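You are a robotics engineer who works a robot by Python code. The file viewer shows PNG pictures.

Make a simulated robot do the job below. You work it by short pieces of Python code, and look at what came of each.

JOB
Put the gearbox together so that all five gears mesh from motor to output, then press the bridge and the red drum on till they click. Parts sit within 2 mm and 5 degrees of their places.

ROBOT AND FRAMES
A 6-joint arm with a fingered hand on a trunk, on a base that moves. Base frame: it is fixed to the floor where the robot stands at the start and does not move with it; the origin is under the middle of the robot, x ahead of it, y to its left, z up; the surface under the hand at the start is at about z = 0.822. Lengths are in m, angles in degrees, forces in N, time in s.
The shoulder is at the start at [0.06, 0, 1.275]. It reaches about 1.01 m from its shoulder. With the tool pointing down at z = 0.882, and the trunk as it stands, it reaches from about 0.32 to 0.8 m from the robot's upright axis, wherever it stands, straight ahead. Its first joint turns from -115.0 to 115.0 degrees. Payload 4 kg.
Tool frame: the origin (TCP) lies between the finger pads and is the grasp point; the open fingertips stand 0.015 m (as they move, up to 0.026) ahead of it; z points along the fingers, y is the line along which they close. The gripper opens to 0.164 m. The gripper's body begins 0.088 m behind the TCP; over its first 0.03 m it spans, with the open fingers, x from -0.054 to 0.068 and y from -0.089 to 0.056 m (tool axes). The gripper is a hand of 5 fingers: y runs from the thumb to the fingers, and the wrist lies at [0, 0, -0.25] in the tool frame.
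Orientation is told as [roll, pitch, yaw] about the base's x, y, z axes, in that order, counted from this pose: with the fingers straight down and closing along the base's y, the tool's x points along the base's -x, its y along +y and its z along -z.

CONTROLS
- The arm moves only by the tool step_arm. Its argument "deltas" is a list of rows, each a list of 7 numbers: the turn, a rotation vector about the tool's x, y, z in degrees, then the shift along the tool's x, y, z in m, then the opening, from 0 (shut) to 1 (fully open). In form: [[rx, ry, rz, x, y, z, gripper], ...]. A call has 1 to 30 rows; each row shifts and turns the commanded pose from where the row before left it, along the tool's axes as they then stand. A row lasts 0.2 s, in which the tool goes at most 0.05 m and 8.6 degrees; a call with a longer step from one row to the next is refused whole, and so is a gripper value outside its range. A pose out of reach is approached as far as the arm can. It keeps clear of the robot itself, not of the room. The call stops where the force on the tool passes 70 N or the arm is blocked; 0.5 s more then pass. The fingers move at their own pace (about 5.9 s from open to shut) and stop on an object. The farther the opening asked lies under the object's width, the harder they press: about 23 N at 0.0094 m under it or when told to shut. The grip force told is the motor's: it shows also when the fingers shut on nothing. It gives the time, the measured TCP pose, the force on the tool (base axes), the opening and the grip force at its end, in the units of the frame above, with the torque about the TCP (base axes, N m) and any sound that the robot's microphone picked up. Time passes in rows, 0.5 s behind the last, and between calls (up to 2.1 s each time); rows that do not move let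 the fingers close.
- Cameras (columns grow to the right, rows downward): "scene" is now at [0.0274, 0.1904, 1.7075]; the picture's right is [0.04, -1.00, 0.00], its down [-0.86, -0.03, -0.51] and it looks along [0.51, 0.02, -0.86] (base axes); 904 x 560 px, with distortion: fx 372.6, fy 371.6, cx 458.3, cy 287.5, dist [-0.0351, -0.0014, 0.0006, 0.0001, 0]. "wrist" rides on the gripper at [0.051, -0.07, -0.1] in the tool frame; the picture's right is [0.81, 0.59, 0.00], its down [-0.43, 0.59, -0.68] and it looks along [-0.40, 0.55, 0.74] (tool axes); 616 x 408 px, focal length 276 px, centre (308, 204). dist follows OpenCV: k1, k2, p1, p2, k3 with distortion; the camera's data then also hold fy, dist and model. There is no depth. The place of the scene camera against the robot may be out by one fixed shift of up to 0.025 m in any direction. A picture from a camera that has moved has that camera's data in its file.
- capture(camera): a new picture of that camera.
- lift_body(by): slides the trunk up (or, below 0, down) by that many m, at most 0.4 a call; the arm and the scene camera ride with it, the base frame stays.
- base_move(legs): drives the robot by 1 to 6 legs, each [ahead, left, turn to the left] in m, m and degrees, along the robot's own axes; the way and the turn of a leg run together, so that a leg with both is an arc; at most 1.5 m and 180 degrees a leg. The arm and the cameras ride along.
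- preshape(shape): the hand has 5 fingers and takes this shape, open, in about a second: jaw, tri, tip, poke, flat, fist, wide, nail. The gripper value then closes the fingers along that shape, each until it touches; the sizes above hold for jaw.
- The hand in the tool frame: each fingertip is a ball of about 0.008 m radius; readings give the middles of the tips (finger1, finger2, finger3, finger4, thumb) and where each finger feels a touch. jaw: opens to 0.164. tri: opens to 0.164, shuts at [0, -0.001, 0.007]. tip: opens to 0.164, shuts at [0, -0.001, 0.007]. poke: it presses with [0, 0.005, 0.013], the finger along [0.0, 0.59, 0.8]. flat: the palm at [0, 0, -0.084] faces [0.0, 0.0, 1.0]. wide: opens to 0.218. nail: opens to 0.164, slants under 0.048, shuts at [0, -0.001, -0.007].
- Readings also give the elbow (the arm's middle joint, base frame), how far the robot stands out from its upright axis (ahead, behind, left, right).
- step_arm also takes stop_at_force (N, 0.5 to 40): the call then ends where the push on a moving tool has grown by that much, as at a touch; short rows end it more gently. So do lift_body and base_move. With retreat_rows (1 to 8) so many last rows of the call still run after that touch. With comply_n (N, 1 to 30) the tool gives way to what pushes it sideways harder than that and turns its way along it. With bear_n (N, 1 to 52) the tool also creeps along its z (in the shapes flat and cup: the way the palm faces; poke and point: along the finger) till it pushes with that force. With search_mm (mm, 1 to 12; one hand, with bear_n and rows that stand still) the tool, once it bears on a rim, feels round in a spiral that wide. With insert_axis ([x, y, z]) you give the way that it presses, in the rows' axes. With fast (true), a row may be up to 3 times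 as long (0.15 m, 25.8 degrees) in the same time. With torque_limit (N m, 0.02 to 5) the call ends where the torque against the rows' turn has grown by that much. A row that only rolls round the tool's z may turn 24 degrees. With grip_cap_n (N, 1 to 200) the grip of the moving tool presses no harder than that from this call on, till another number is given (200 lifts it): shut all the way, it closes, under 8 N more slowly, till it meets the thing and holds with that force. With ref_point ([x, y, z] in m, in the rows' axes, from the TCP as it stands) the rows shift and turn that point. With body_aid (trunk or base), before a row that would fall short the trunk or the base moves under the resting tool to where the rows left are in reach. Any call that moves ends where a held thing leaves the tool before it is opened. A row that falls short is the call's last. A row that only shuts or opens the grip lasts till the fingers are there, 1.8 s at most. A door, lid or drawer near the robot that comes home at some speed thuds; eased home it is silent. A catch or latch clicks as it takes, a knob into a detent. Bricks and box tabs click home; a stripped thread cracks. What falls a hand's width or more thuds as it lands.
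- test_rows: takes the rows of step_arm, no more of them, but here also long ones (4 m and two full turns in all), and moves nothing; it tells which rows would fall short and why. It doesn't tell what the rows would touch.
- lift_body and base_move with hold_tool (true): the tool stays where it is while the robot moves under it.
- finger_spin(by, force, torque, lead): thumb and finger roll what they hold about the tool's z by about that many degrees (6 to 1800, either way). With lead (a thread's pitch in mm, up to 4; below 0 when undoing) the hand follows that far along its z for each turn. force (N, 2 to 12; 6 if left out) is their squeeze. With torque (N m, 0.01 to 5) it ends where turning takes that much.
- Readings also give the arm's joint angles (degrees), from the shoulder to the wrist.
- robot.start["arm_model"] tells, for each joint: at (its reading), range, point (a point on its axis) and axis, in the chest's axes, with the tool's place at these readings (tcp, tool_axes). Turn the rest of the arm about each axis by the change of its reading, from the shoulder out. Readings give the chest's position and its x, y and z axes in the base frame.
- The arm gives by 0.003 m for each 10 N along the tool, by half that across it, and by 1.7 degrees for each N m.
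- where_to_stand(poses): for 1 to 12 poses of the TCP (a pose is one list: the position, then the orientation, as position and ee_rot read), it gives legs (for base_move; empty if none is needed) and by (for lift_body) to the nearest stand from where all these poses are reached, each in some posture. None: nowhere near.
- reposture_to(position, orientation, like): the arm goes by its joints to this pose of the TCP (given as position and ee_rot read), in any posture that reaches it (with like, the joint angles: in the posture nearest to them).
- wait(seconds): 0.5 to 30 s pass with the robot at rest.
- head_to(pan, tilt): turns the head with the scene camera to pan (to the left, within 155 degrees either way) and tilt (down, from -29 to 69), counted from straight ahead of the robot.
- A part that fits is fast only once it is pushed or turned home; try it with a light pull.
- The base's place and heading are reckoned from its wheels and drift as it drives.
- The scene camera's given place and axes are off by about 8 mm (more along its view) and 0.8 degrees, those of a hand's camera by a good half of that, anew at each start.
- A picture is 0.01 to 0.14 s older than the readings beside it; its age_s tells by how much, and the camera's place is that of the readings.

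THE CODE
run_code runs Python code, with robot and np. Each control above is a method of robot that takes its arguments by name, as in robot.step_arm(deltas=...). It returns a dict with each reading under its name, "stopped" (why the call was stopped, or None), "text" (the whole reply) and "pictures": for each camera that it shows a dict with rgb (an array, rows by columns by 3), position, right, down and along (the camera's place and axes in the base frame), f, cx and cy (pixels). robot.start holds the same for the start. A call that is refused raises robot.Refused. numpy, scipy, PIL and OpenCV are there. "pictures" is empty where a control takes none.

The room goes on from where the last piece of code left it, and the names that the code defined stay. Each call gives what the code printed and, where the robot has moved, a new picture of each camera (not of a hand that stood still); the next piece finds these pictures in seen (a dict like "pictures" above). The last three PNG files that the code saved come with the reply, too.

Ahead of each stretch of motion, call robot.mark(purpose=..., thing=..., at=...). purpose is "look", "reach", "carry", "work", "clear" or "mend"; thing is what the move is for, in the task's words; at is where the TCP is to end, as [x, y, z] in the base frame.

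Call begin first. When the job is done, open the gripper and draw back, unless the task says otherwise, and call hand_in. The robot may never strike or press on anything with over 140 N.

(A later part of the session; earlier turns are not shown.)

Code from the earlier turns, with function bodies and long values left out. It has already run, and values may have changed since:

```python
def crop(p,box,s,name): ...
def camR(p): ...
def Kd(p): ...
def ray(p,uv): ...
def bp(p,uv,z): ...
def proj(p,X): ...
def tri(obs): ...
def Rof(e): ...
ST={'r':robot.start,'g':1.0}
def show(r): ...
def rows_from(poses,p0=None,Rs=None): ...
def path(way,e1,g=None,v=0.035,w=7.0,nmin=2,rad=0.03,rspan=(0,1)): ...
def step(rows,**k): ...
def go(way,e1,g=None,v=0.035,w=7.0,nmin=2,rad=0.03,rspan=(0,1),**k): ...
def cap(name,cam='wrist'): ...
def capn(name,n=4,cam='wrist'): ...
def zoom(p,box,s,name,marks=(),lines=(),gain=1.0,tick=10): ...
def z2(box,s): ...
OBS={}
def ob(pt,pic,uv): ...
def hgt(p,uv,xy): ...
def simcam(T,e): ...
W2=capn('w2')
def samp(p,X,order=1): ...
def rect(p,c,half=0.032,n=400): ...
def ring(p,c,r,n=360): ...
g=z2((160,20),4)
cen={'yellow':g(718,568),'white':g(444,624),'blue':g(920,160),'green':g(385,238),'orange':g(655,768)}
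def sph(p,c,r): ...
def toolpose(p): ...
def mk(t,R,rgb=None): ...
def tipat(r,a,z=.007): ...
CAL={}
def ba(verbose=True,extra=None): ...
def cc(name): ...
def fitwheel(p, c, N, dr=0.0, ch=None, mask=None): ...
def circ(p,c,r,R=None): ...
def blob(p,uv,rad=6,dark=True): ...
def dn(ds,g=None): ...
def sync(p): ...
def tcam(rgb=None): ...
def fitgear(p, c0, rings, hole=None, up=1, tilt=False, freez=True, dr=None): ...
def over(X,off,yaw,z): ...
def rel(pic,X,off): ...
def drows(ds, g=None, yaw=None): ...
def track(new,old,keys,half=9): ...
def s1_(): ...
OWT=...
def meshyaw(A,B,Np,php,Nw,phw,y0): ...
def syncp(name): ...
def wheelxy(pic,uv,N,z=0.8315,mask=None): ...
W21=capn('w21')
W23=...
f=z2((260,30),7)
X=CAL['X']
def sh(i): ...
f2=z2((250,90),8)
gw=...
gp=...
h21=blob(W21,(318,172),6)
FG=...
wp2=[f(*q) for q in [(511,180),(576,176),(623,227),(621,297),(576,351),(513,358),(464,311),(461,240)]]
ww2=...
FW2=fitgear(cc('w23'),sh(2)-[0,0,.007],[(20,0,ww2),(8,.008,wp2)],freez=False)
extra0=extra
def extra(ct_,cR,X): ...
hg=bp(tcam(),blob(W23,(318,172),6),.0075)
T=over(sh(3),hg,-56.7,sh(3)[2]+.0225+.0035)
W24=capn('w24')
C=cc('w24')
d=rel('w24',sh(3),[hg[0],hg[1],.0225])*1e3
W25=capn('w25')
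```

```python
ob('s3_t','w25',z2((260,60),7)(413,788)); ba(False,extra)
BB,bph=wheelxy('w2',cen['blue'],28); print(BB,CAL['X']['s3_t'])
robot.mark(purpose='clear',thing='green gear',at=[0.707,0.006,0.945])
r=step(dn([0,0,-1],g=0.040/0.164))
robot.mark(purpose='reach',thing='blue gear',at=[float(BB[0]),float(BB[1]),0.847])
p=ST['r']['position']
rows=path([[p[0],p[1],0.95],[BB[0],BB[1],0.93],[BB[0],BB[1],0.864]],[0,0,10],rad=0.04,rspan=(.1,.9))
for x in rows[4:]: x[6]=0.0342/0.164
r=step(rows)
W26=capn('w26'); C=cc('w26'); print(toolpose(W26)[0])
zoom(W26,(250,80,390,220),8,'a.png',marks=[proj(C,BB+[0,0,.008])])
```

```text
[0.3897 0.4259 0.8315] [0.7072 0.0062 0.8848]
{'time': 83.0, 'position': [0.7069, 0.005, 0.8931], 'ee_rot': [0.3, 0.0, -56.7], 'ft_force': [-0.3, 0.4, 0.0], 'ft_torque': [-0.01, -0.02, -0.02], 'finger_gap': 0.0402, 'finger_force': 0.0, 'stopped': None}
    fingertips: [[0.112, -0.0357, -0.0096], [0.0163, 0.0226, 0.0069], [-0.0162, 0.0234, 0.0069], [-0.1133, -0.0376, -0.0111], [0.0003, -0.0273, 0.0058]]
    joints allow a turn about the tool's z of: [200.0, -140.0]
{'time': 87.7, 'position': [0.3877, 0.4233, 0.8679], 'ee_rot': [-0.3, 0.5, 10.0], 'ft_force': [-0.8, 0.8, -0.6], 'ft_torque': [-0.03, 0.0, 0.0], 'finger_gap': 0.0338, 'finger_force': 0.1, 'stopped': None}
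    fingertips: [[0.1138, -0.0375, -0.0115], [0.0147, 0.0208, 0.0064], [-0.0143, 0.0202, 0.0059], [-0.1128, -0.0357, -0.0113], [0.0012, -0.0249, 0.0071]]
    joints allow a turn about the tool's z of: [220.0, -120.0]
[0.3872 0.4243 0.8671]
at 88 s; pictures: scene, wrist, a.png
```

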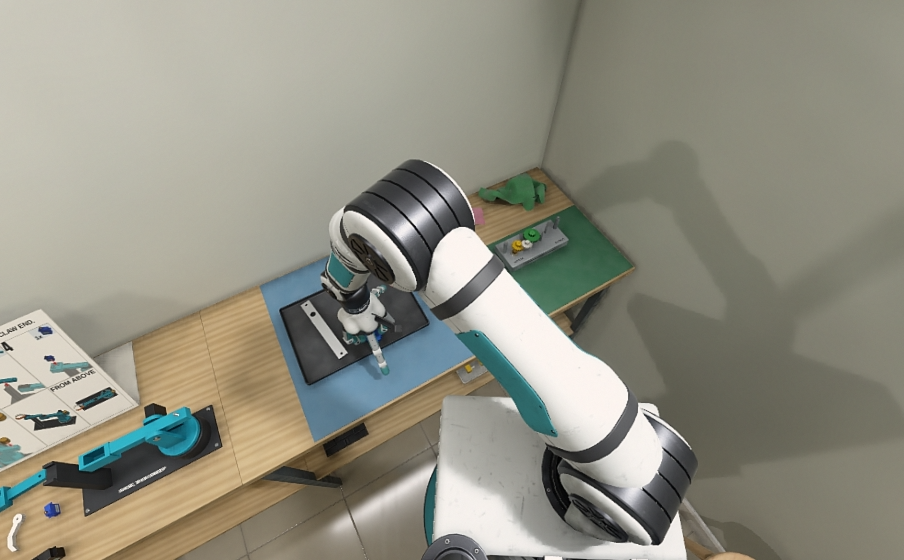

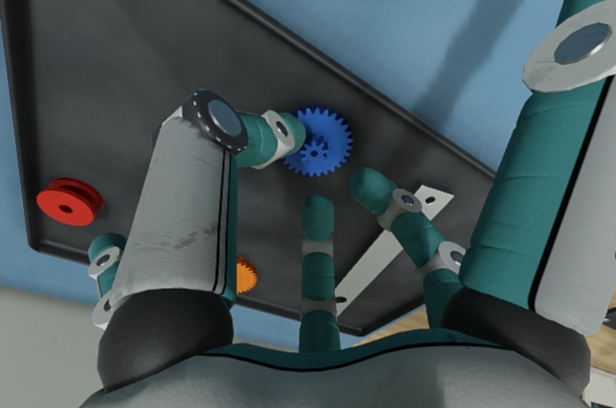

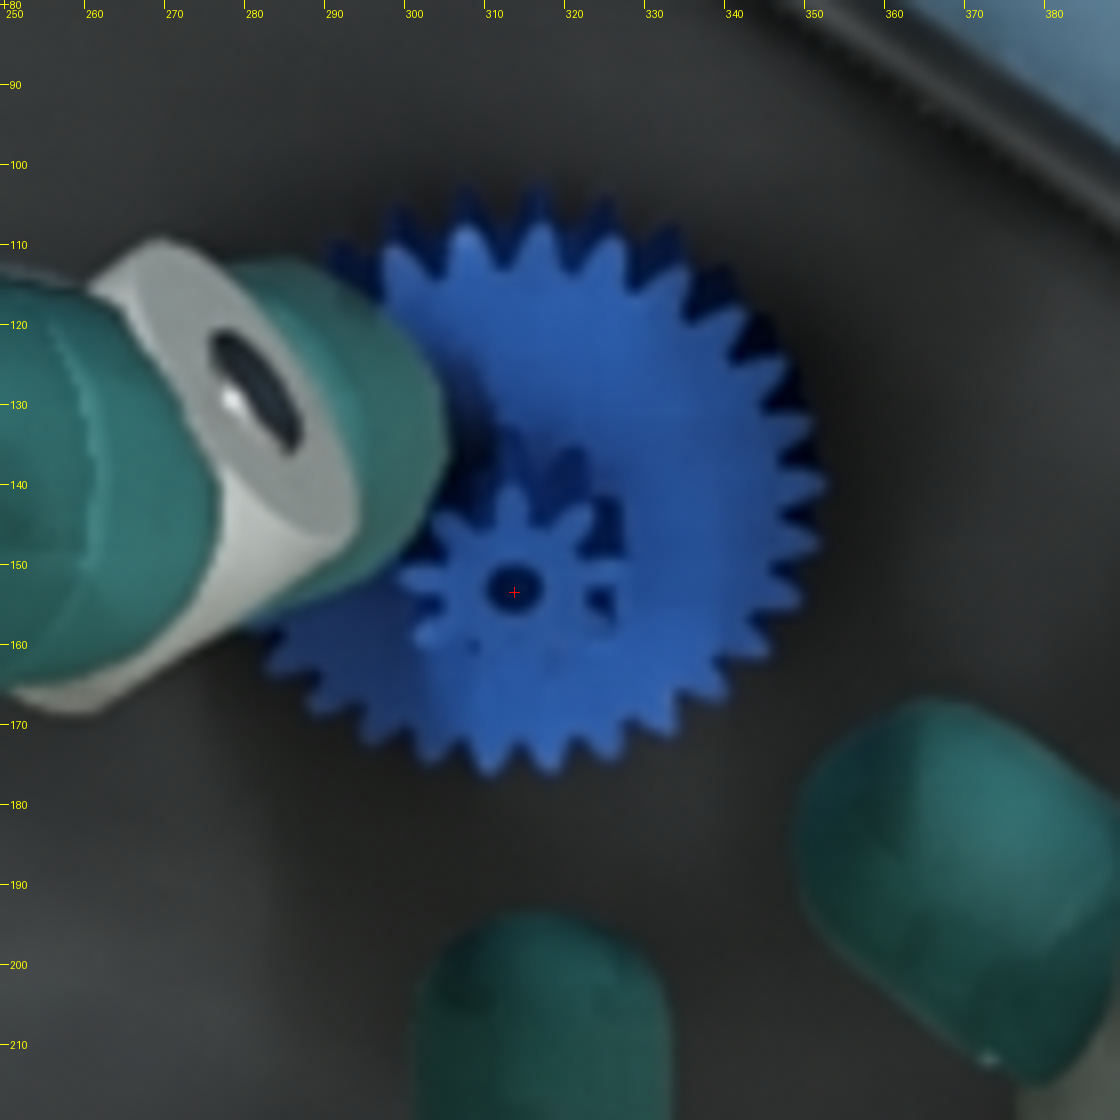

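```python
f=z2((250,80),8)
wt=[f(*q) for q in [(388,243),(465,226),(543,224),(620,237),(688,266),(745,308),(785,361),(812,420),(826,483),(820,545),(801,604),(770,657),(724,701),(673,737),(614,760),(551,774),(489,775),(426,765),(365,745),(311,713),(265,670)]]
pt=[f(*q) for q in [(512,483),(590,505),(630,571),(416,642),(399,576),(434,513)]]
h=blob(W26,f(515,590),5); ob('blue_t','w26',h); ob('blue_t','w2',blob(W2,g(926,184),4)); ob('red_t','w26',blob(W26,(65,209),8)); ba(False,extra)
FB0=fitgear(cc('w26'),BB,[(28,0,wt),(9,.008,pt)],h,freez=False); print(FB0,fitgear(cc('w26'),BB,[(28,0,wt),(9,.008,pt)],h,dr=0.))
def descend(pic,xy,yaw,zs,nfine,g=None):
    syncp(pic); p=np.array(ST['r']['position']); Q=Rof([0,0,yaw]); g=ST['g'] if g is None else g
    P=[np.r_[(p[:2]+xy[:2])/2,zs[0]]]+[np.r_[xy[:2],z] for z in list(zs[1:])+[zs[-1]-.0008*(i+1) for i in range(nfine)]]
    return rows_from([(q,Q,g) for q in P])
r=step(descend('w26',FB0['c'],10,[.864,.859,.855,.8525,.851],10),stop_at_force=2.5)
r=step(dn([-0.4,0,0,0],g=0),grip_cap_n=9)
W27=capn('w27'); h27=blob(W27,(318,171),6); print(h27)
robot.mark(purpose='carry',thing='blue gear',at=[0.7082,-0.0234,0.902])
if r['finger_gap']>0.025: r=step(dn([-1,-2,-3,-4],g=0))
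W28=capn('w28'); print(blob(W28,(318,171),6))
zoom(W28,(250,90,390,230),8,'a.png',gain=1.3)
```

```text
{'c': array([0.3894, 0.4256, 0.8315]), 'tilt': array([-0.,  0.]), 'dr': np.float64(0.08), 'ph': array([-4.59,  6.12]), 'rms': 0.26} {'c': array([0.3892, 0.4251, 0.8325]), 'tilt': array([-0.,  0.]), 'dr': np.float64(-0.0), 'ph': array([-4.59,  6.04]), 'rms': 0.23}
{'time': 90.5, 'position': [0.3912, 0.4269, 0.8468], 'ee_rot': [0.1, 0.0, 10.0], 'ft_force': [-0.2, 0.3, 1.6], 'ft_torque': [-0.02, 0.0, -0.02], 'finger_gap': 0.0338, 'finger_force': 0.1, 'stopped': "stopped in row 12: the force on the tool changed by as much as was asked; the commanded pose now lies on the row's line, as far along as the tool got"}
    fingertips: [[0.1138, -0.0375, -0.0115], [0.0152, 0.02, 0.0065], [-0.0143, 0.0202, 0.0059], [-0.1128, -0.0357, -0.0113], [0.0012, -0.0249, 0.0071]]
    touch: [-, [0.0127, 0.0187, 0.0134], -, -, [0.0004, -0.0229, 0.013]]
    joints allow a turn about the tool's z of: [220.0, -120.0]
    stopped in row 12: the force on the tool changed by as much as was asked; the commanded pose now lies on the row's line, as far along as the tool got
{'time': 92.4, 'position': [0.3901, 0.4275, 0.8467], 'ee_rot': [0.1, 0.1, 10.0], 'ft_force': [0.0, -0.1, 3.7], 'ft_torque': [0.03, 0.03, 0.04], 'finger_gap': 0.0269, 'finger_force': 9.2, 'stopped': None}
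    mean force: [-0.34, -0.41, 3.73]
    fingertips: [[0.0941, -0.0299, 0.0039], [0.0132, 0.0192, 0.0067], [-0.0135, 0.0171, 0.0074], [-0.0958, -0.0311, 0.0032], [-0.0001, -0.0233, 0.0068]]
    touch: [-, [0.014, 0.018, 0.0165], [-0.0124, 0.0156, 0.0156], -, [0.0019, -0.0241, 0.0162]]
    joints allow a turn about the tool's z of: [220.0, -120.0]
(np.float64(318.92483766233767), np.float64(168.75762987012988))
{'time': 93.5, 'position': [0.3899, 0.4283, 0.8582], 'ee_rot': [0.1, 0.0, 10.0], 'ft_force': [-0.4, -0.5, -0.6], 'ft_torque': [0.03, 0.0, -0.01], 'finger_gap': 0.0269, 'finger_force': 8.8, 'stopped': None}
    fingertips: [[0.0926, -0.0296, 0.0044], [0.0132, 0.0192, 0.0067], [-0.0135, 0.0171, 0.0074], [-0.0993, -0.0329, -0.0004], [-0.0001, -0.0233, 0.0068]]
    touch: [-, [0.0141, 0.0159, 0.0157], [-0.0118, 0.0159, 0.0156], -, [0.0016, -0.0245, 0.0159]]
    joints allow a turn about the tool's z of: [220.0, -120.0]
(np.float64(318.8908671282559), np.float64(168.86251236399605))
at 94 s; pictures: scene, wrist, a.png
```

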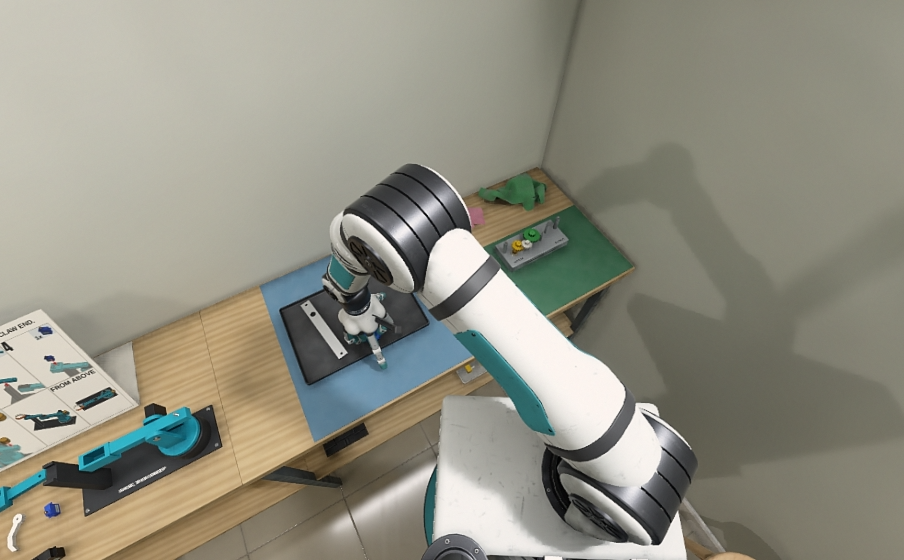

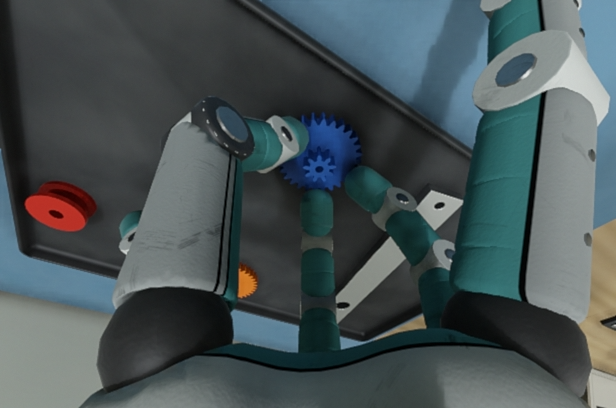

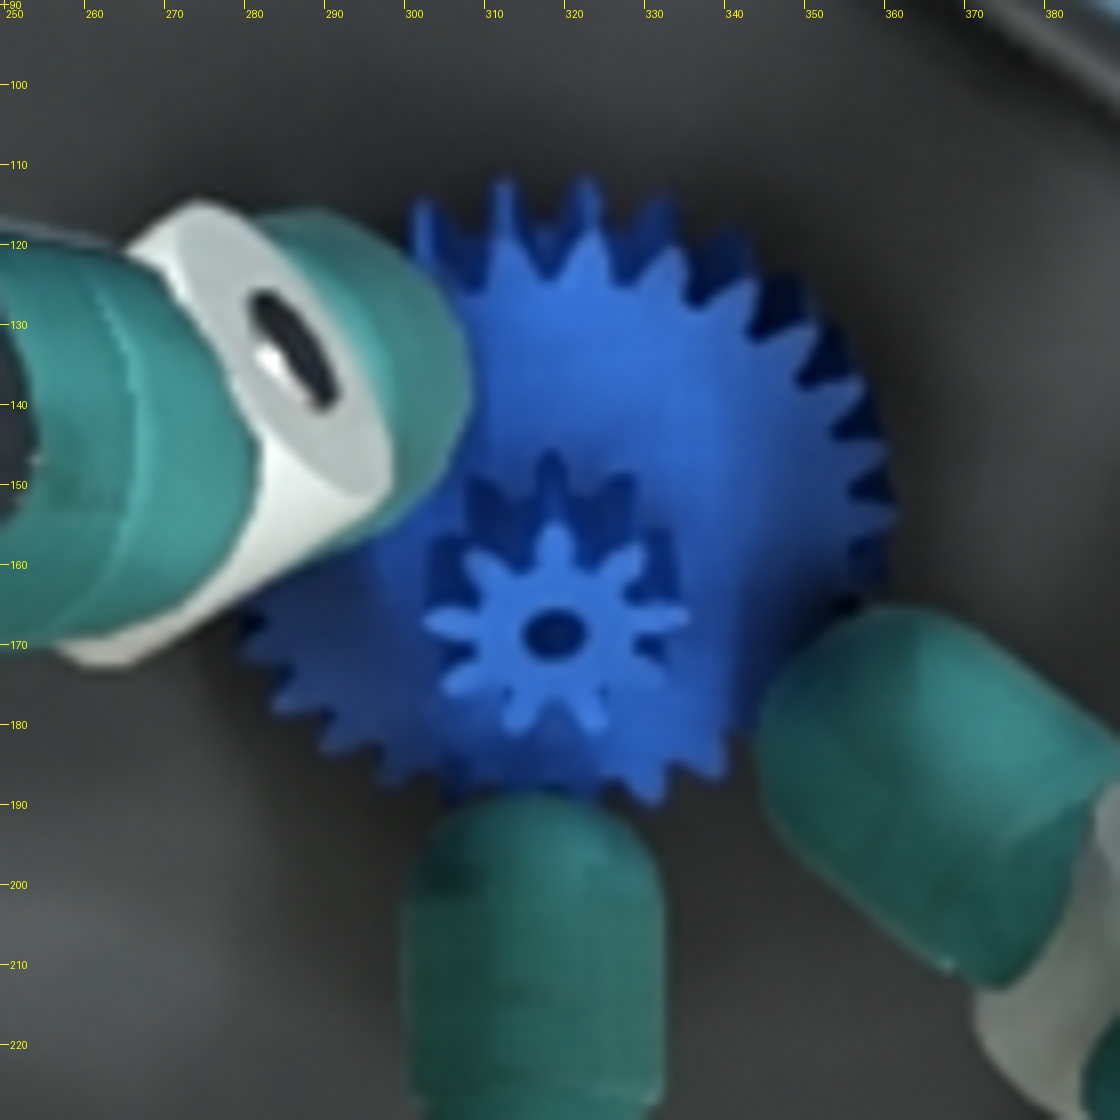

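```python
f=z2((250,90),8)
bw=[f(*q) for q in [(505,232),(592,232),(676,248),(752,279),(815,324),(862,380),(889,445),(897,514),(722,778),(657,807),(380,785),(319,751),(271,708),(241,655)]]
bpn=[f(*q) for q in [(555,520),(642,545),(688,615),(668,686),(601,734),(511,735),(442,690),(424,620),(469,551)]]
h28=blob(W28,(318,171),6)
for kw in (dict(dr=0.),dict(dr=0.,tilt=True),dict(freez=False)):
    FB=fitgear(tcam(),np.array([0,0,.016]),[(28,0,bw),(9,.008,bpn)],h28,up=-1,**kw); print(FB)
y=meshyaw(sh(3),sh(4),12,180-56.7-2.7,28,FB['ph'][0],0); print(y)
sync(W28); p=ST['r']['position']; s=sh(4)
r=go([[p[0],p[1],0.965],[s[0],s[1],0.97],[s[0],s[1],0.948]],[0,0,y],rad=0.06,rspan=(.1,.9))
W29=capn('w29'); C=cc('w29'); print(toolpose(W29)[0],blob(W29,(318,171),6))
zoom(W29,(270,80,470,220),6,'a.png',marks=[proj(C,CAL['X'][k]) for k in ('motor_t','s1_t','s2_t','s3_t','s4_c','O1','O2')],gain=1.1)
```

```text
{'c': array([ 0.0013, -0.0011,  0.0152]), 'tilt': array([ 0., -0.]), 'dr': np.float64(-0.0), 'ph': array([  2.15, -15.43]), 'rms': 0.38}
{'c': array([ 0.0014, -0.0014,  0.0148]), 'tilt': array([ 1.27, -0.07]), 'dr': np.float64(-0.0), 'ph': array([  2.24, -15.22]), 'rms': 0.33}
{'c': array([ 0.001 , -0.0006,  0.016 ]), 'tilt': array([ 0., -0.]), 'dr': np.float64(0.09), 'ph': array([  2.15, -15.43]), 'rms': 0.4}
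-2.014894181002978
{'time': 98.3, 'position': [0.7095, -0.0226, 0.9466], 'ee_rot': [0.3, 0.0, -1.8], 'ft_force': [0.7, 0.7, -0.5], 'ft_torque': [-0.02, -0.04, -0.02], 'finger_gap': 0.027, 'finger_force': 9.6, 'stopped': None}
    fingertips: [[0.0926, -0.0296, 0.0044], [0.0132, 0.0192, 0.0067], [-0.0135, 0.0171, 0.0074], [-0.0993, -0.0329, -0.0004], [-0.0001, -0.0233, 0.0068]]
    touch: [-, [0.0141, 0.0166, 0.0154], [-0.0118, 0.0161, 0.0145], -, [0.002, -0.0246, 0.0157]]
    joints allow a turn about the tool's z of: [260.0, -80.0]
[ 0.709  -0.023   0.9465] (np.float64(318.44958709429613), np.float64(170.02727098137123))
at 98 s; pictures: scene, wrist, a.png
```

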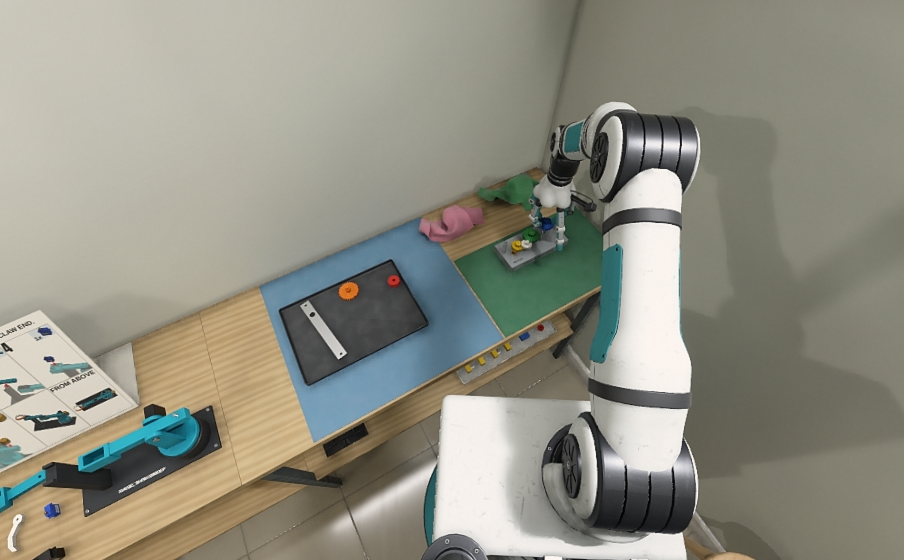

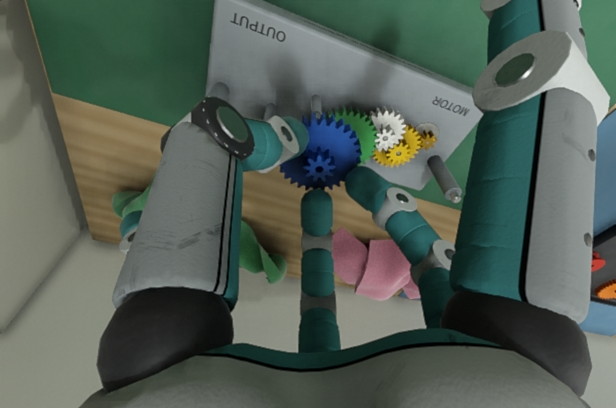

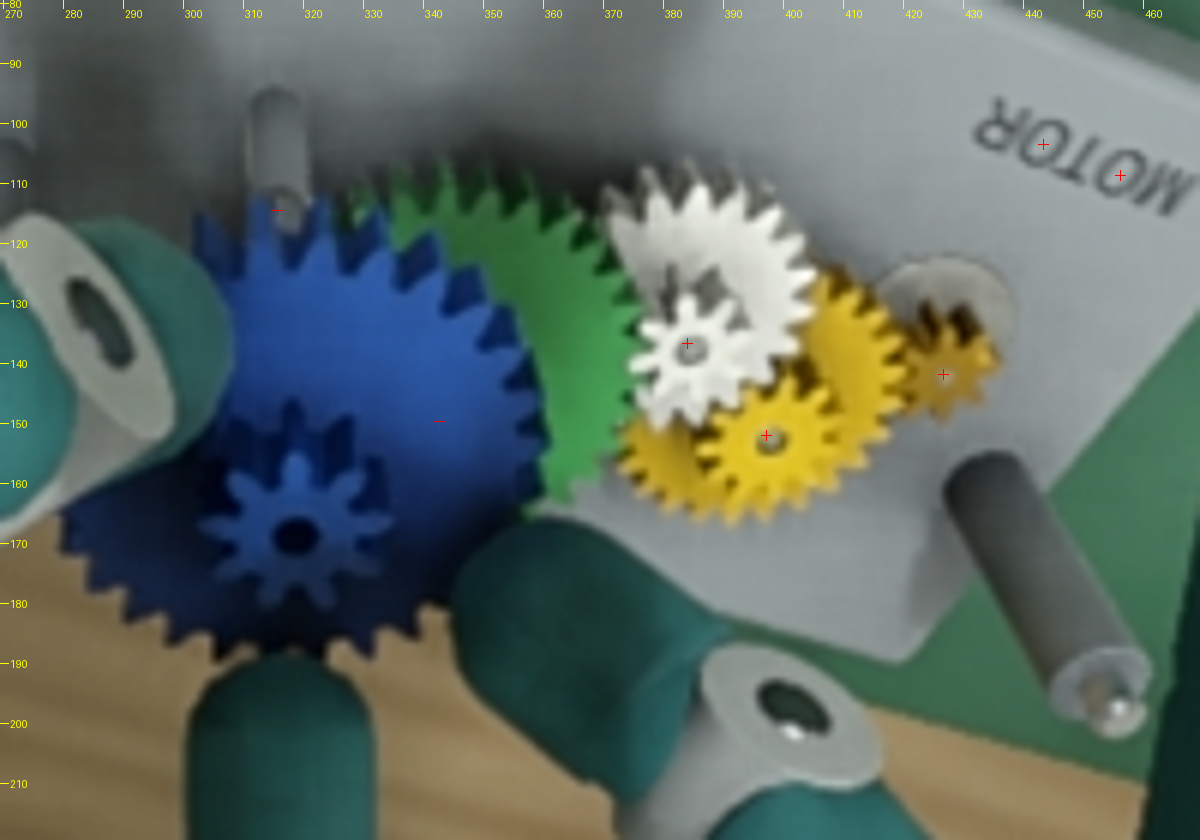

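```python
f=z2((270,80),6)
ob('s1_t','w29',f(771,440)); ob('s2_t','w29',f(691,350)); ob('motor_t','w29',f(946,375)); ob('p1_t','w29',f(1118,713)); ob('p1_c','w29',f(1101,685))
print(track('w29','w15',['O1','O2'])); ba(False,extra)
C=cc('w29'); fw=fitwheel(C,sh(3)-[0,0,.007],32,-.3,ch=[-1,2,-1],mask=lambda t:(t>165)&(t<255)); v=fw(np.zeros(3)); print(abs(v),np.degrees(np.angle(v))/32%11.25,(180-56.7-.92)%11.25)
print(fitgear(C,sh(3)-[0,0,.007],[(32,0,[f(*q) for q in [(445,183),(492,185),(535,196),(574,217),(607,245),(630,282),(641,322),(603,473),(571,500)]])],freez=False))
hb=bp(tcam(),f(295,536),.0075); print(hb)
syncp('w29'); T=over(sh(4),hb,-2.0,sh(4)[2]+.0225+.0035); print(T)
r=go([T],[0,0,-2.0],nmin=5)
W30=capn('w30'); C=cc('w30')
print(track('w30','w29',['s1_t','s2_t','motor_t','O1','O2']))
zoom(W30,(270,80,490,220),6,'a.png',marks=[proj(C,CAL['X'][k]) for k in ('motor_t','s1_t','s2_t','O1','O2')],gain=1.1)
ba(False,extra); print(rel('w30',sh(4),[hb[0],hb[1],.0225]))
```

```text
{'O1': (array([443.92, 104.31]), 0.79), 'O2': (array([456.74, 109.23]), 0.95)}
8.433577189794912 9.565184824797242 9.879999999999995
{'c': array([0.7069, 0.006 , 0.8776]), 'tilt': array([-0.,  0.]), 'dr': np.float64(-0.41), 'ph': array([-2.37]), 'rms': 0.73}
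[ 0.0011 -0.0008  0.0075]
[ 0.7091 -0.023   0.9193]
{'time': 99.8, 'position': [0.7097, -0.025, 0.9193], 'ee_rot': [-0.1, -0.2, -2.0], 'ft_force': [-0.5, -0.6, -1.0], 'ft_torque': [-0.02, 0.0, 0.02], 'finger_gap': 0.027, 'finger_force': 8.4, 'stopped': None}
    fingertips: [[0.0926, -0.0296, 0.0044], [0.0132, 0.0192, 0.0067], [-0.0135, 0.0171, 0.0074], [-0.0993, -0.0329, -0.0004], [-0.0001, -0.0233, 0.0068]]
    touch: [-, [0.0141, 0.0177, 0.0156], [-0.012, 0.0156, 0.0153], -, [0.002, -0.0238, 0.0161]]
    joints allow a turn about the tool's z of: [260.0, -80.0]
Traceback (most recent call last):
  File "code49", line 11, in <module>
    print(track('w30','w29',['s1_t','s2_t','motor_t','O1','O2']))
          ~~~~~^^^^^^^^^^^^^^^^^^^^^^^^^^^^^^^^^^^^^^^^^^^^^^^^^
  File "code24", line 13, in track
    uv=np.array(OBS[k][old]); X=CAL['X'][k]; pr=proj(cc(new),X); s=4
                ~~~~~~^^^^^
KeyError: 'w29'
at 100 s; pictures: scene, wrist
```

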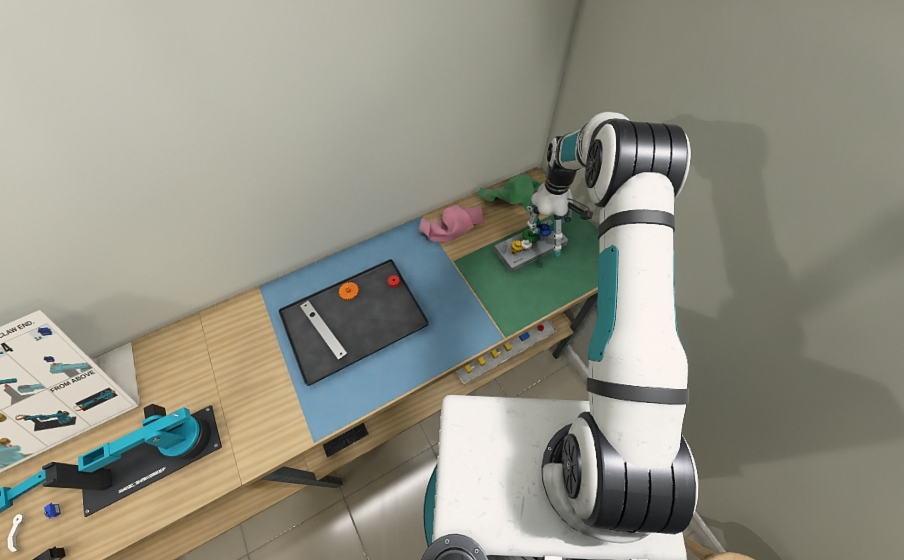

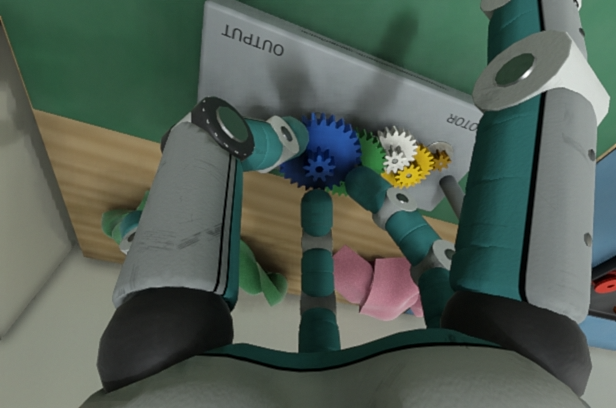

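```python
ob('O1','w29',(443.92,104.31))
for k,uv in (('O3',(281,35)),('O4',(245,22))):
    ob(k,'w29',uv); CAL['X'][k]=bp(cc('w29'),uv,0.8511)
print(track('w30','w29',['s1_t','s2_t','motor_t','O1','O3','O4']), track('w1','w29',['O3','O4'],half=8))
C=cc('w30')
zoom(W30,(270,80,490,220),6,'a.png',marks=[proj(C,CAL['X'][k]) for k in ('motor_t','s1_t','s2_t','O1','O2')],gain=1.1)
extra1=extra
def extra(ct_,cR,X): return np.r_[extra1(ct_,cR,X),[(X[k]-X['O1'])[2]*1e3/.15 for k in('O2','O3','O4') if k in X]]
ba(False,extra); print(rel('w30',sh(4),[hb[0],hb[1],.0225]),sh(4),bp(tcam(),f(295,536),.0075))
print({k:(proj(cc('w30'),CAL['X'][k])-o['w30']).round(1) for k,o in OBS.items() if 'w30' in o})
```

```text
{'s1_t': (array([408.42, 174.94]), 0.98), 's2_t': (array([394.26, 160.33]), 0.96), 'motor_t': (array([440.58, 162.71]), 0.92), 'O1': (array([459.45, 122.2 ]), 0.99), 'O3': (array([278.65,  48.56]), 0.98), 'O4': (array([238.17,  34.55]), 1.0)} {'O3': (array([231.28,  92.24]), 0.93), 'O4': (array([202.5 ,  93.23]), 0.92)}
[ 0.0001  0.0014 -0.004 ] [ 0.7081 -0.0237  0.8931] [ 0.0011 -0.0008  0.0075]
{'motor_t': array([-0. ,  0.7]), 's1_t': array([-0.2, -0. ]), 's2_t': array([ 0.2, -0.1]), 'O1': array([ 0.2, -0. ]), 'O3': array([0., 0.]), 'O4': array([-0.1,  0. ])}
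at 100 s; pictures: a.png
```

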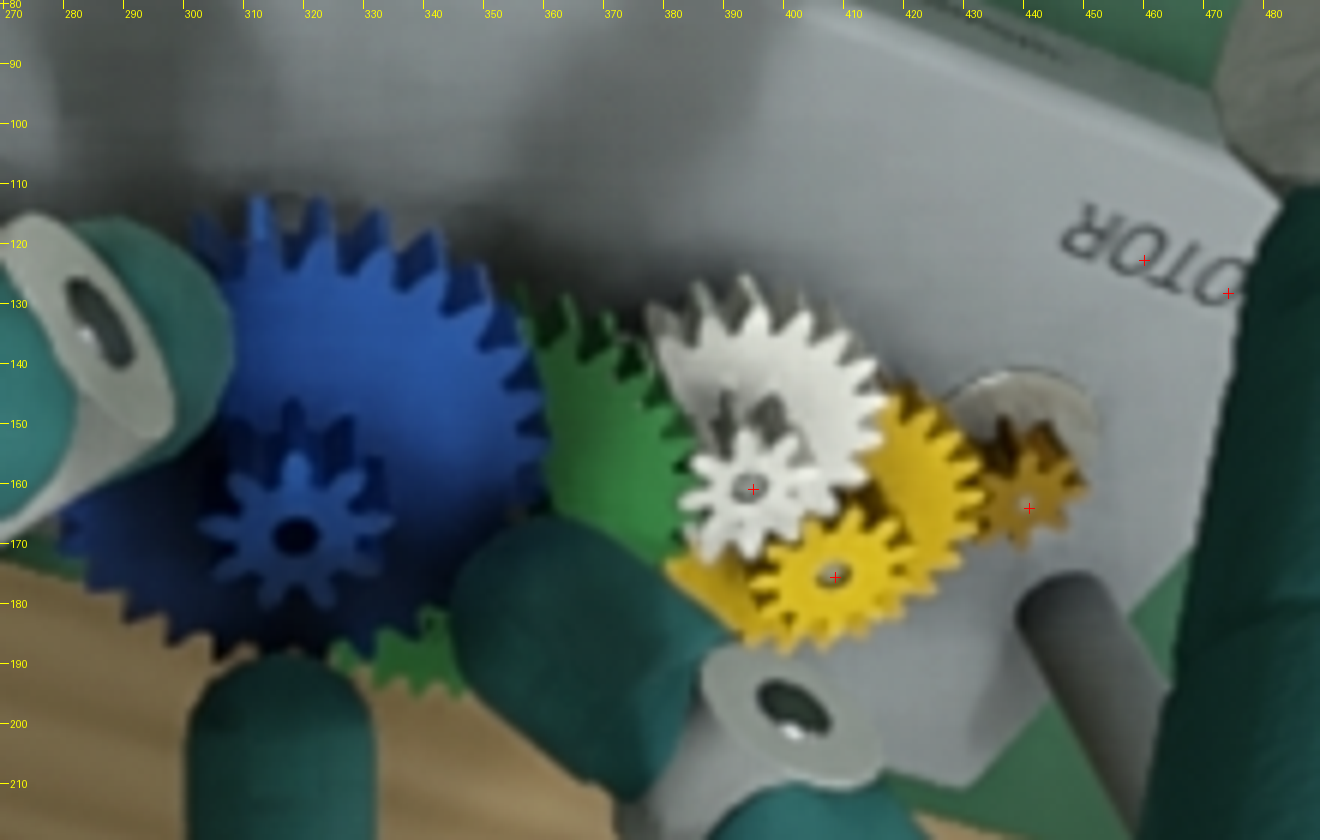

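```python
r=step(drows([(.1,.8,-.7),(0,.5,-1)]+[(0,0,-1)]*23),stop_at_force=4)
W31=capn('w31'); print(track('w31','w30',['s1_t','s2_t','motor_t','O3','O4'])); ba(False,extra)
print(rel('w31',sh(4),[hb[0],hb[1],.0225]))
zoom(W31,(260,90,430,220),7,'a.png',gain=1.3)
```

```text
{'time': 104.9, 'position': [0.7097, -0.0231, 0.8995], 'ee_rot': [0.0, -0.1, -2.0], 'ft_force': [0.5, 1.0, 0.9], 'ft_torque': [0.02, 0.05, -0.01], 'finger_gap': 0.027, 'finger_force': 8.7, 'stopped': "stopped in row 23: the force on the tool changed by as much as was asked; the commanded pose now lies on the row's line, as far along as the tool got"}
    fingertips: [[0.0926, -0.0296, 0.0044], [0.0132, 0.0195, 0.0082], [-0.0135, 0.0171, 0.0074], [-0.0993, -0.0329, -0.0004], [-0.0001, -0.0223, 0.0069]]
    touch: [-, [0.0128, 0.0179, 0.0158], [-0.0123, 0.0161, 0.0161], -, [0.0014, -0.024, 0.0156]]
    joints allow a turn about the tool's z of: [260.0, -80.0]
    stopped in row 23: the force on the tool changed by as much as was asked; the commanded pose now lies on the row's line, as far along as the tool got
{'s1_t': (array([416.13, 189.95]), 0.78), 's2_t': (array([401.67, 175.87]), 0.93), 'motor_t': (array([450.25, 177.02]), 0.97), 'O3': (array([274.65,  55.34]), 0.98), 'O4': (array([229.69,  39.93]), 0.99)}
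[-0.0007 -0.      0.0145]
at 105 s; pictures: scene, wrist, a.png
```

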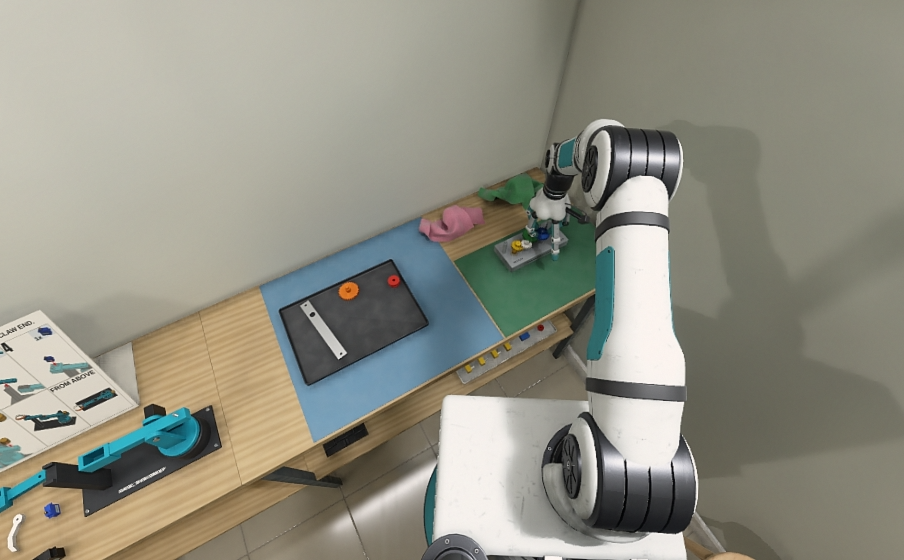

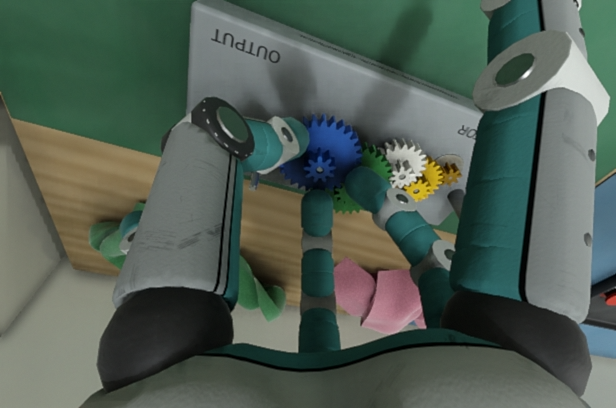

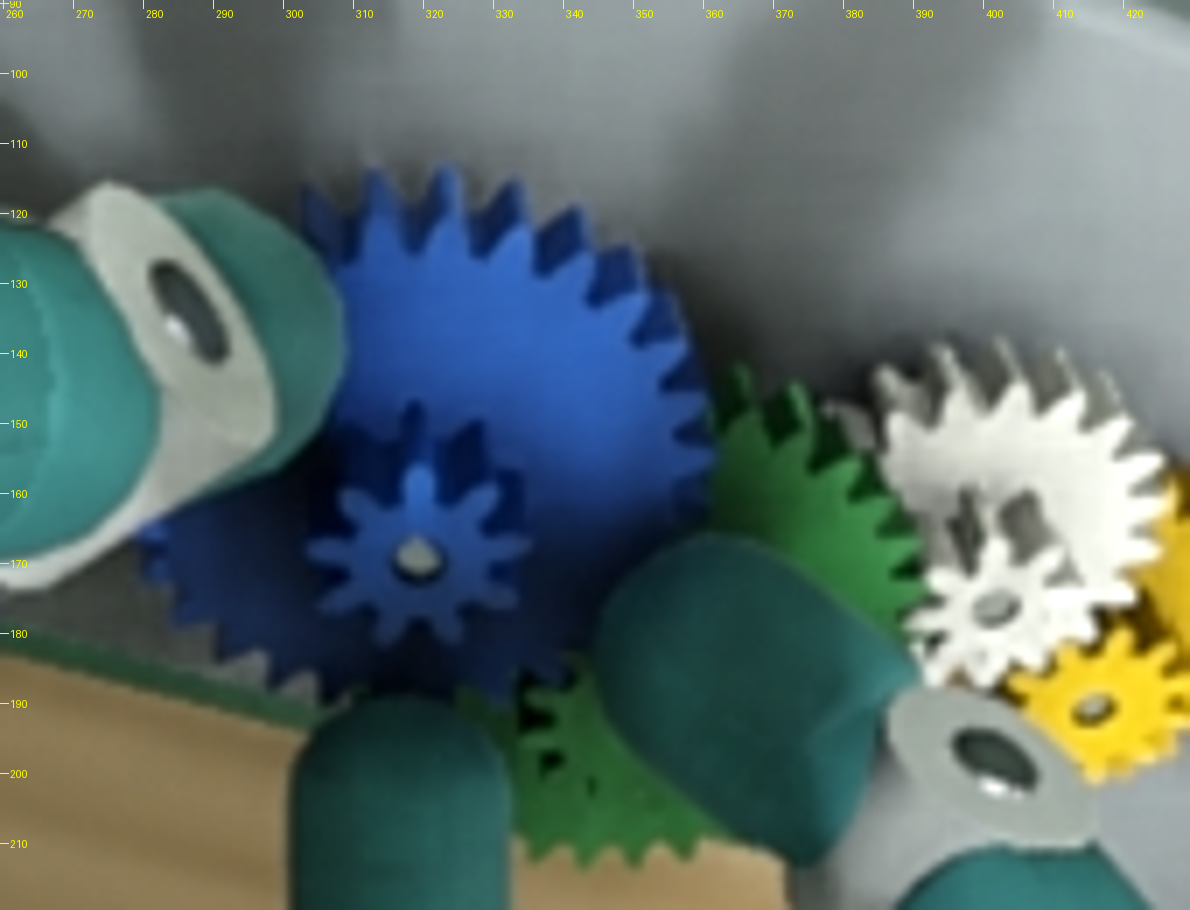

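```python
ob('s4_t','w31',z2((260,90),7)(418,555)); ba(False,extra)
FO0=fitgear(cc('w11'),np.array([.5205,.513,.8318]),[(36,0,OWT)],freez=False); print(FO0); OO=FO0['c']
print('hub',hgt(cc('w11'),OBS['or_c']['w11'],OO)-OO[2],'stub',hgt(cc('w11'),OBS['or_t']['w11'],OO)-OO[2])
robot.mark(purpose='clear',thing='blue gear',at=[0.709,-0.023,0.955])
r=step(dn([0,0,-1],g=0.0345/0.164))
robot.mark(purpose='reach',thing='orange gear',at=[float(OO[0]),float(OO[1]),0.847])
Wx=cap('tmp'); sync(Wx); p=ST['r']['position']
rows=path([[p[0],p[1],0.96],[OO[0],OO[1],0.935],[OO[0],OO[1],0.868]],[0,0,25],rad=0.04,rspan=(.1,.9))
for x in rows[4:]: x[6]=0.0462/0.164
r=step(rows)
W32=capn('w32'); C=cc('w32'); print(toolpose(W32)[0])
zoom(W32,(250,80,390,220),8,'a.png',lines=[circ(C,OO,.0285)])
S=capn('s32',3,'scene'); zoom(S,(485,205,585,280),10,'b.png',gain=1.2)
```

```text
{'c': array([0.5207, 0.514 , 0.8318]), 'tilt': array([0.01, 0.  ]), 'dr': np.float64(-0.64), 'ph': array([4.02]), 'rms': 1.68}
hub 0.012070017663324717 stub 0.020399949285477947
{'time': 106.4, 'position': [0.7095, -0.0234, 0.9023], 'ee_rot': [-0.1, -0.2, -2.0], 'ft_force': [0.2, 0.1, 0.0], 'ft_torque': [-0.04, 0.01, 0.0], 'finger_gap': 0.0352, 'finger_force': 0.1, 'stopped': None}
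    fingertips: [[0.1125, -0.0359, -0.0109], [0.0149, 0.0201, 0.0063], [-0.0147, 0.0213, 0.0071], [-0.1131, -0.0368, -0.0108], [0.0003, -0.0262, 0.0072]]
    joints allow a turn about the tool's z of: [260.0, -80.0]
{'time': 111.2, 'position': [0.5226, 0.5176, 0.866], 'ee_rot': [0.1, 0.2, 24.7], 'ft_force': [-0.2, 0.5, -0.2], 'ft_torque': [0.0, 0.0, 0.02], 'finger_gap': 0.0456, 'finger_force': 0.1, 'stopped': None}
    fingertips: [[0.1125, -0.0359, -0.0109], [0.0177, 0.0256, 0.0054], [-0.0178, 0.0254, 0.008], [-0.1131, -0.0368, -0.0108], [0.0001, -0.0306, 0.0069]]
    joints allow a turn about the tool's z of: [240.0, -100.0]
[0.5224 0.5165 0.8663]
at 111 s; pictures: scene, wrist, a.png, b.png
```

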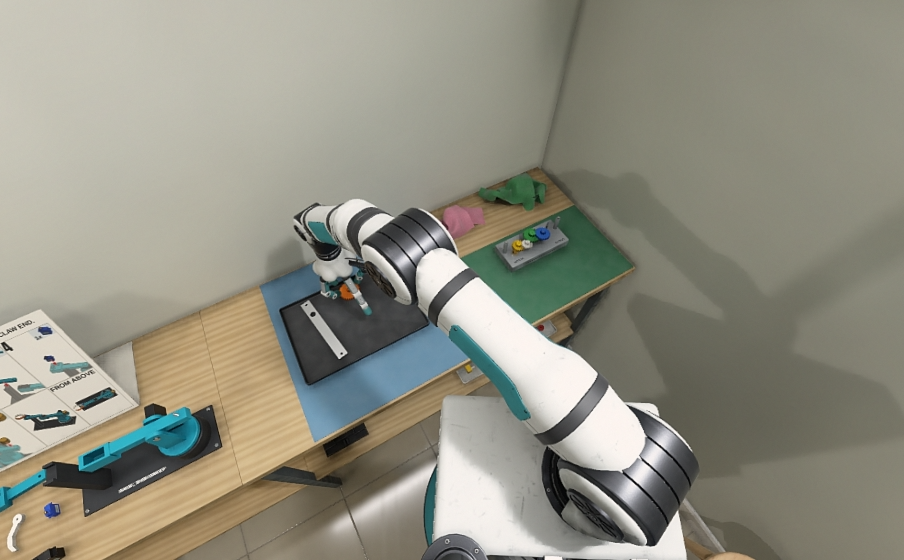

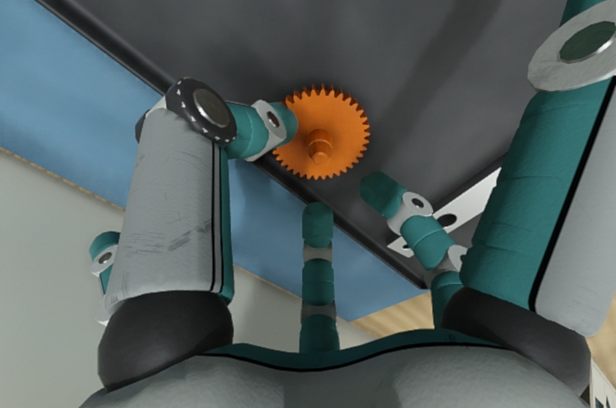

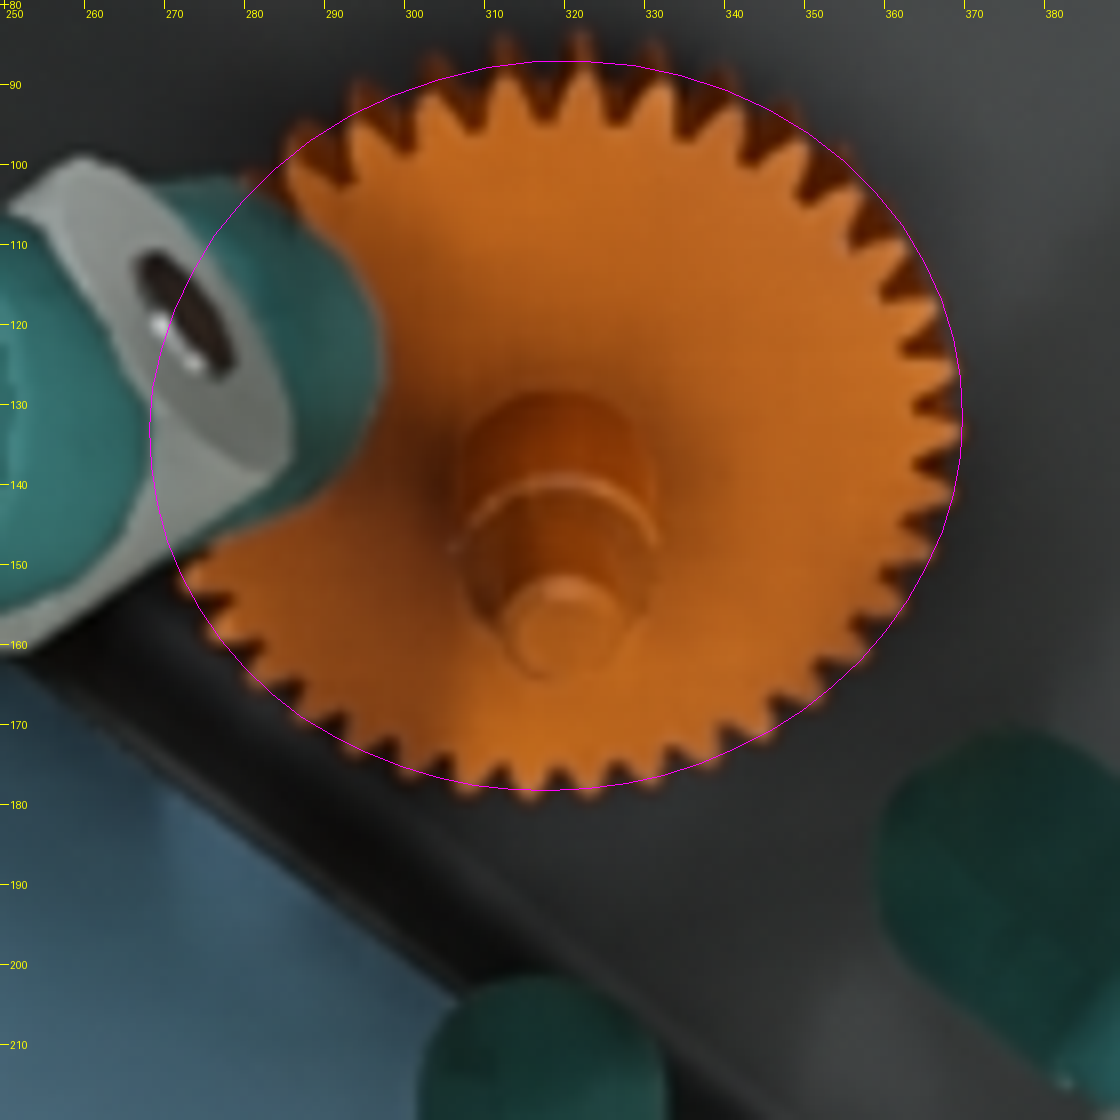

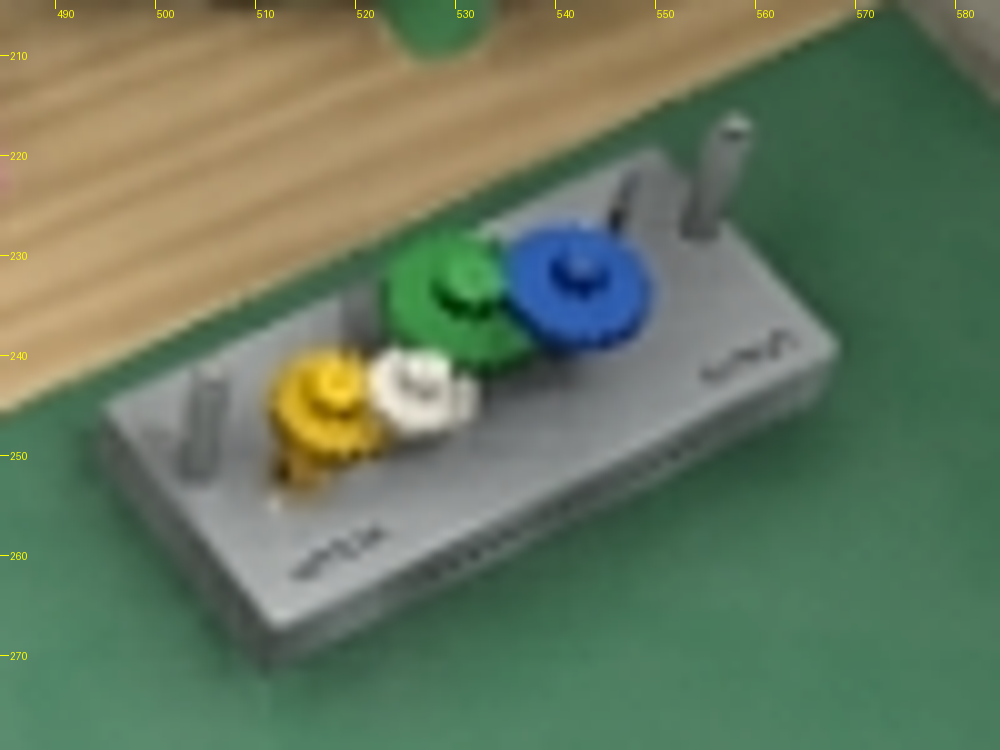

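```python
f=z2((250,80),8)
wt=[f(*q) for q in [(356,118),(428,90),(504,75),(585,72),(664,83),(738,106),(804,142),(860,188),(905,243),(936,303),(954,367),(961,433),(954,497),(937,559),(906,614),(866,663),(821,707),(768,743),(711,770),(652,789),(589,799),(527,801),(464,795),(405,779),(348,758),(297,727),(249,688),(210,641),(181,587)]]
ob('or_t','w32',f(563,629)); ob('or_c','w32',f(560,562)); ba(False,extra)
FO0=fitgear(cc('w32'),OO,[(36,0,wt)],freez=False); print(FO0,fitgear(cc('w32'),OO,[(36,0,wt)],dr=0.)); OO=FO0['c']
print('hub',hgt(cc('w32'),OBS['or_c']['w32'],OO)-OO[2],'stub',hgt(cc('w32'),OBS['or_t']['w32'],OO)-OO[2],CAL['X']['or_t'],CAL['X']['or_c'],CAL['tp']['w32'][0])
assert FO0['rms']<.6
r=step(descend('w32',OO,25,[.863,.858,.854,.852,.8505],10),stop_at_force=2.5)
r=step(dn([-0.4,0,0,0],g=0),grip_cap_n=9)
W33=capn('w33')
robot.mark(purpose='carry',thing='orange gear',at=[0.738,-0.0387,0.909])
if r['finger_gap']>0.036: r=step(dn([-1,-2,-3,-4],g=0))
W34=capn('w34')
zoom(W33,(250,90,390,230),5,'b.png',gain=1.2);zoom(W34,(250,90,390,230),8,'a.png',gain=1.2)
```

```text
{'c': array([0.5213, 0.5149, 0.8318]), 'tilt': array([ 0., -0.]), 'dr': np.float64(0.22), 'ph': array([-3.92]), 'rms': 0.21} {'c': array([0.5212, 0.5143, 0.8329]), 'tilt': array([ 0., -0.]), 'dr': np.float64(0.0), 'ph': array([-3.92]), 'rms': 0.21}
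hub 0.010544444085189952 stub 0.01856597670339799 [0.5211 0.5147 0.8508] [0.521  0.5146 0.8428] [0.5227 0.5166 0.8664]
{'time': 114.6, 'position': [0.5213, 0.515, 0.8466], 'ee_rot': [-0.2, -0.3, 25.2], 'ft_force': [-1.2, -0.5, 2.0], 'ft_torque': [0.0, 0.03, 0.04], 'finger_gap': 0.0469, 'finger_force': 0.1, 'stopped': "stopped in row 14: the force on the tool changed by as much as was asked; the commanded pose now lies on the row's line, as far along as the tool got"}
    fingertips: [[0.1125, -0.0359, -0.0109], [0.0177, 0.0256, 0.0054], [-0.0178, 0.0258, 0.0063], [-0.1131, -0.0368, -0.0108], [0.0001, -0.0306, 0.0069]]
    touch: [-, [0.0157, 0.0241, 0.0134], [-0.0171, 0.0219, 0.0132], -, [-0.0001, -0.0293, 0.013]]
    joints allow a turn about the tool's z of: [240.0, -100.0]
    stopped in row 14: the force on the tool changed by as much as was asked; the commanded pose now lies on the row's line, as far along as the tool got
{'time': 116.5, 'position': [0.5207, 0.5131, 0.846], 'ee_rot': [-0.2, -0.4, 25.2], 'ft_force': [-1.4, -0.2, 2.0], 'ft_torque': [0.06, 0.02, 0.03], 'finger_gap': 0.0413, 'finger_force': 9.1, 'stopped': None}
    mean force: [-0.12, 0.48, 2.19]
    fingertips: [[0.0919, -0.0295, 0.0036], [0.0169, 0.0224, 0.0069], [-0.0162, 0.0221, 0.005], [-0.0939, -0.0296, 0.0027], [-0.0005, -0.0282, 0.006]]
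    touch: [-, [0.0159, 0.0221, 0.0148], [-0.0168, 0.0205, 0.0151], -, [-0.0008, -0.0293, 0.0157]]
    joints allow a turn about the tool's z of: [240.0, -100.0]
{'time': 117.8, 'position': [0.5205, 0.5148, 0.8566], 'ee_rot': [-0.2, -0.3, 25.2], 'ft_force': [0.1, -0.3, -0.8], 'ft_torque': [0.02, -0.01, 0.02], 'finger_gap': 0.0413, 'finger_force': 9.4, 'stopped': None}
    fingertips: [[0.0894, -0.0289, 0.0048], [0.0169, 0.0224, 0.0069], [-0.0162, 0.0221, 0.005], [-0.0906, -0.0295, 0.0047], [-0.0005, -0.0282, 0.006]]
    touch: [-, [0.0151, 0.0219, 0.0151], [-0.0166, 0.021, 0.015], -, [-0.0009, -0.029, 0.0151]]
    joints allow a turn about the tool's z of: [240.0, -100.0]
at 118 s; pictures: scene, wrist, b.png, a.png
```

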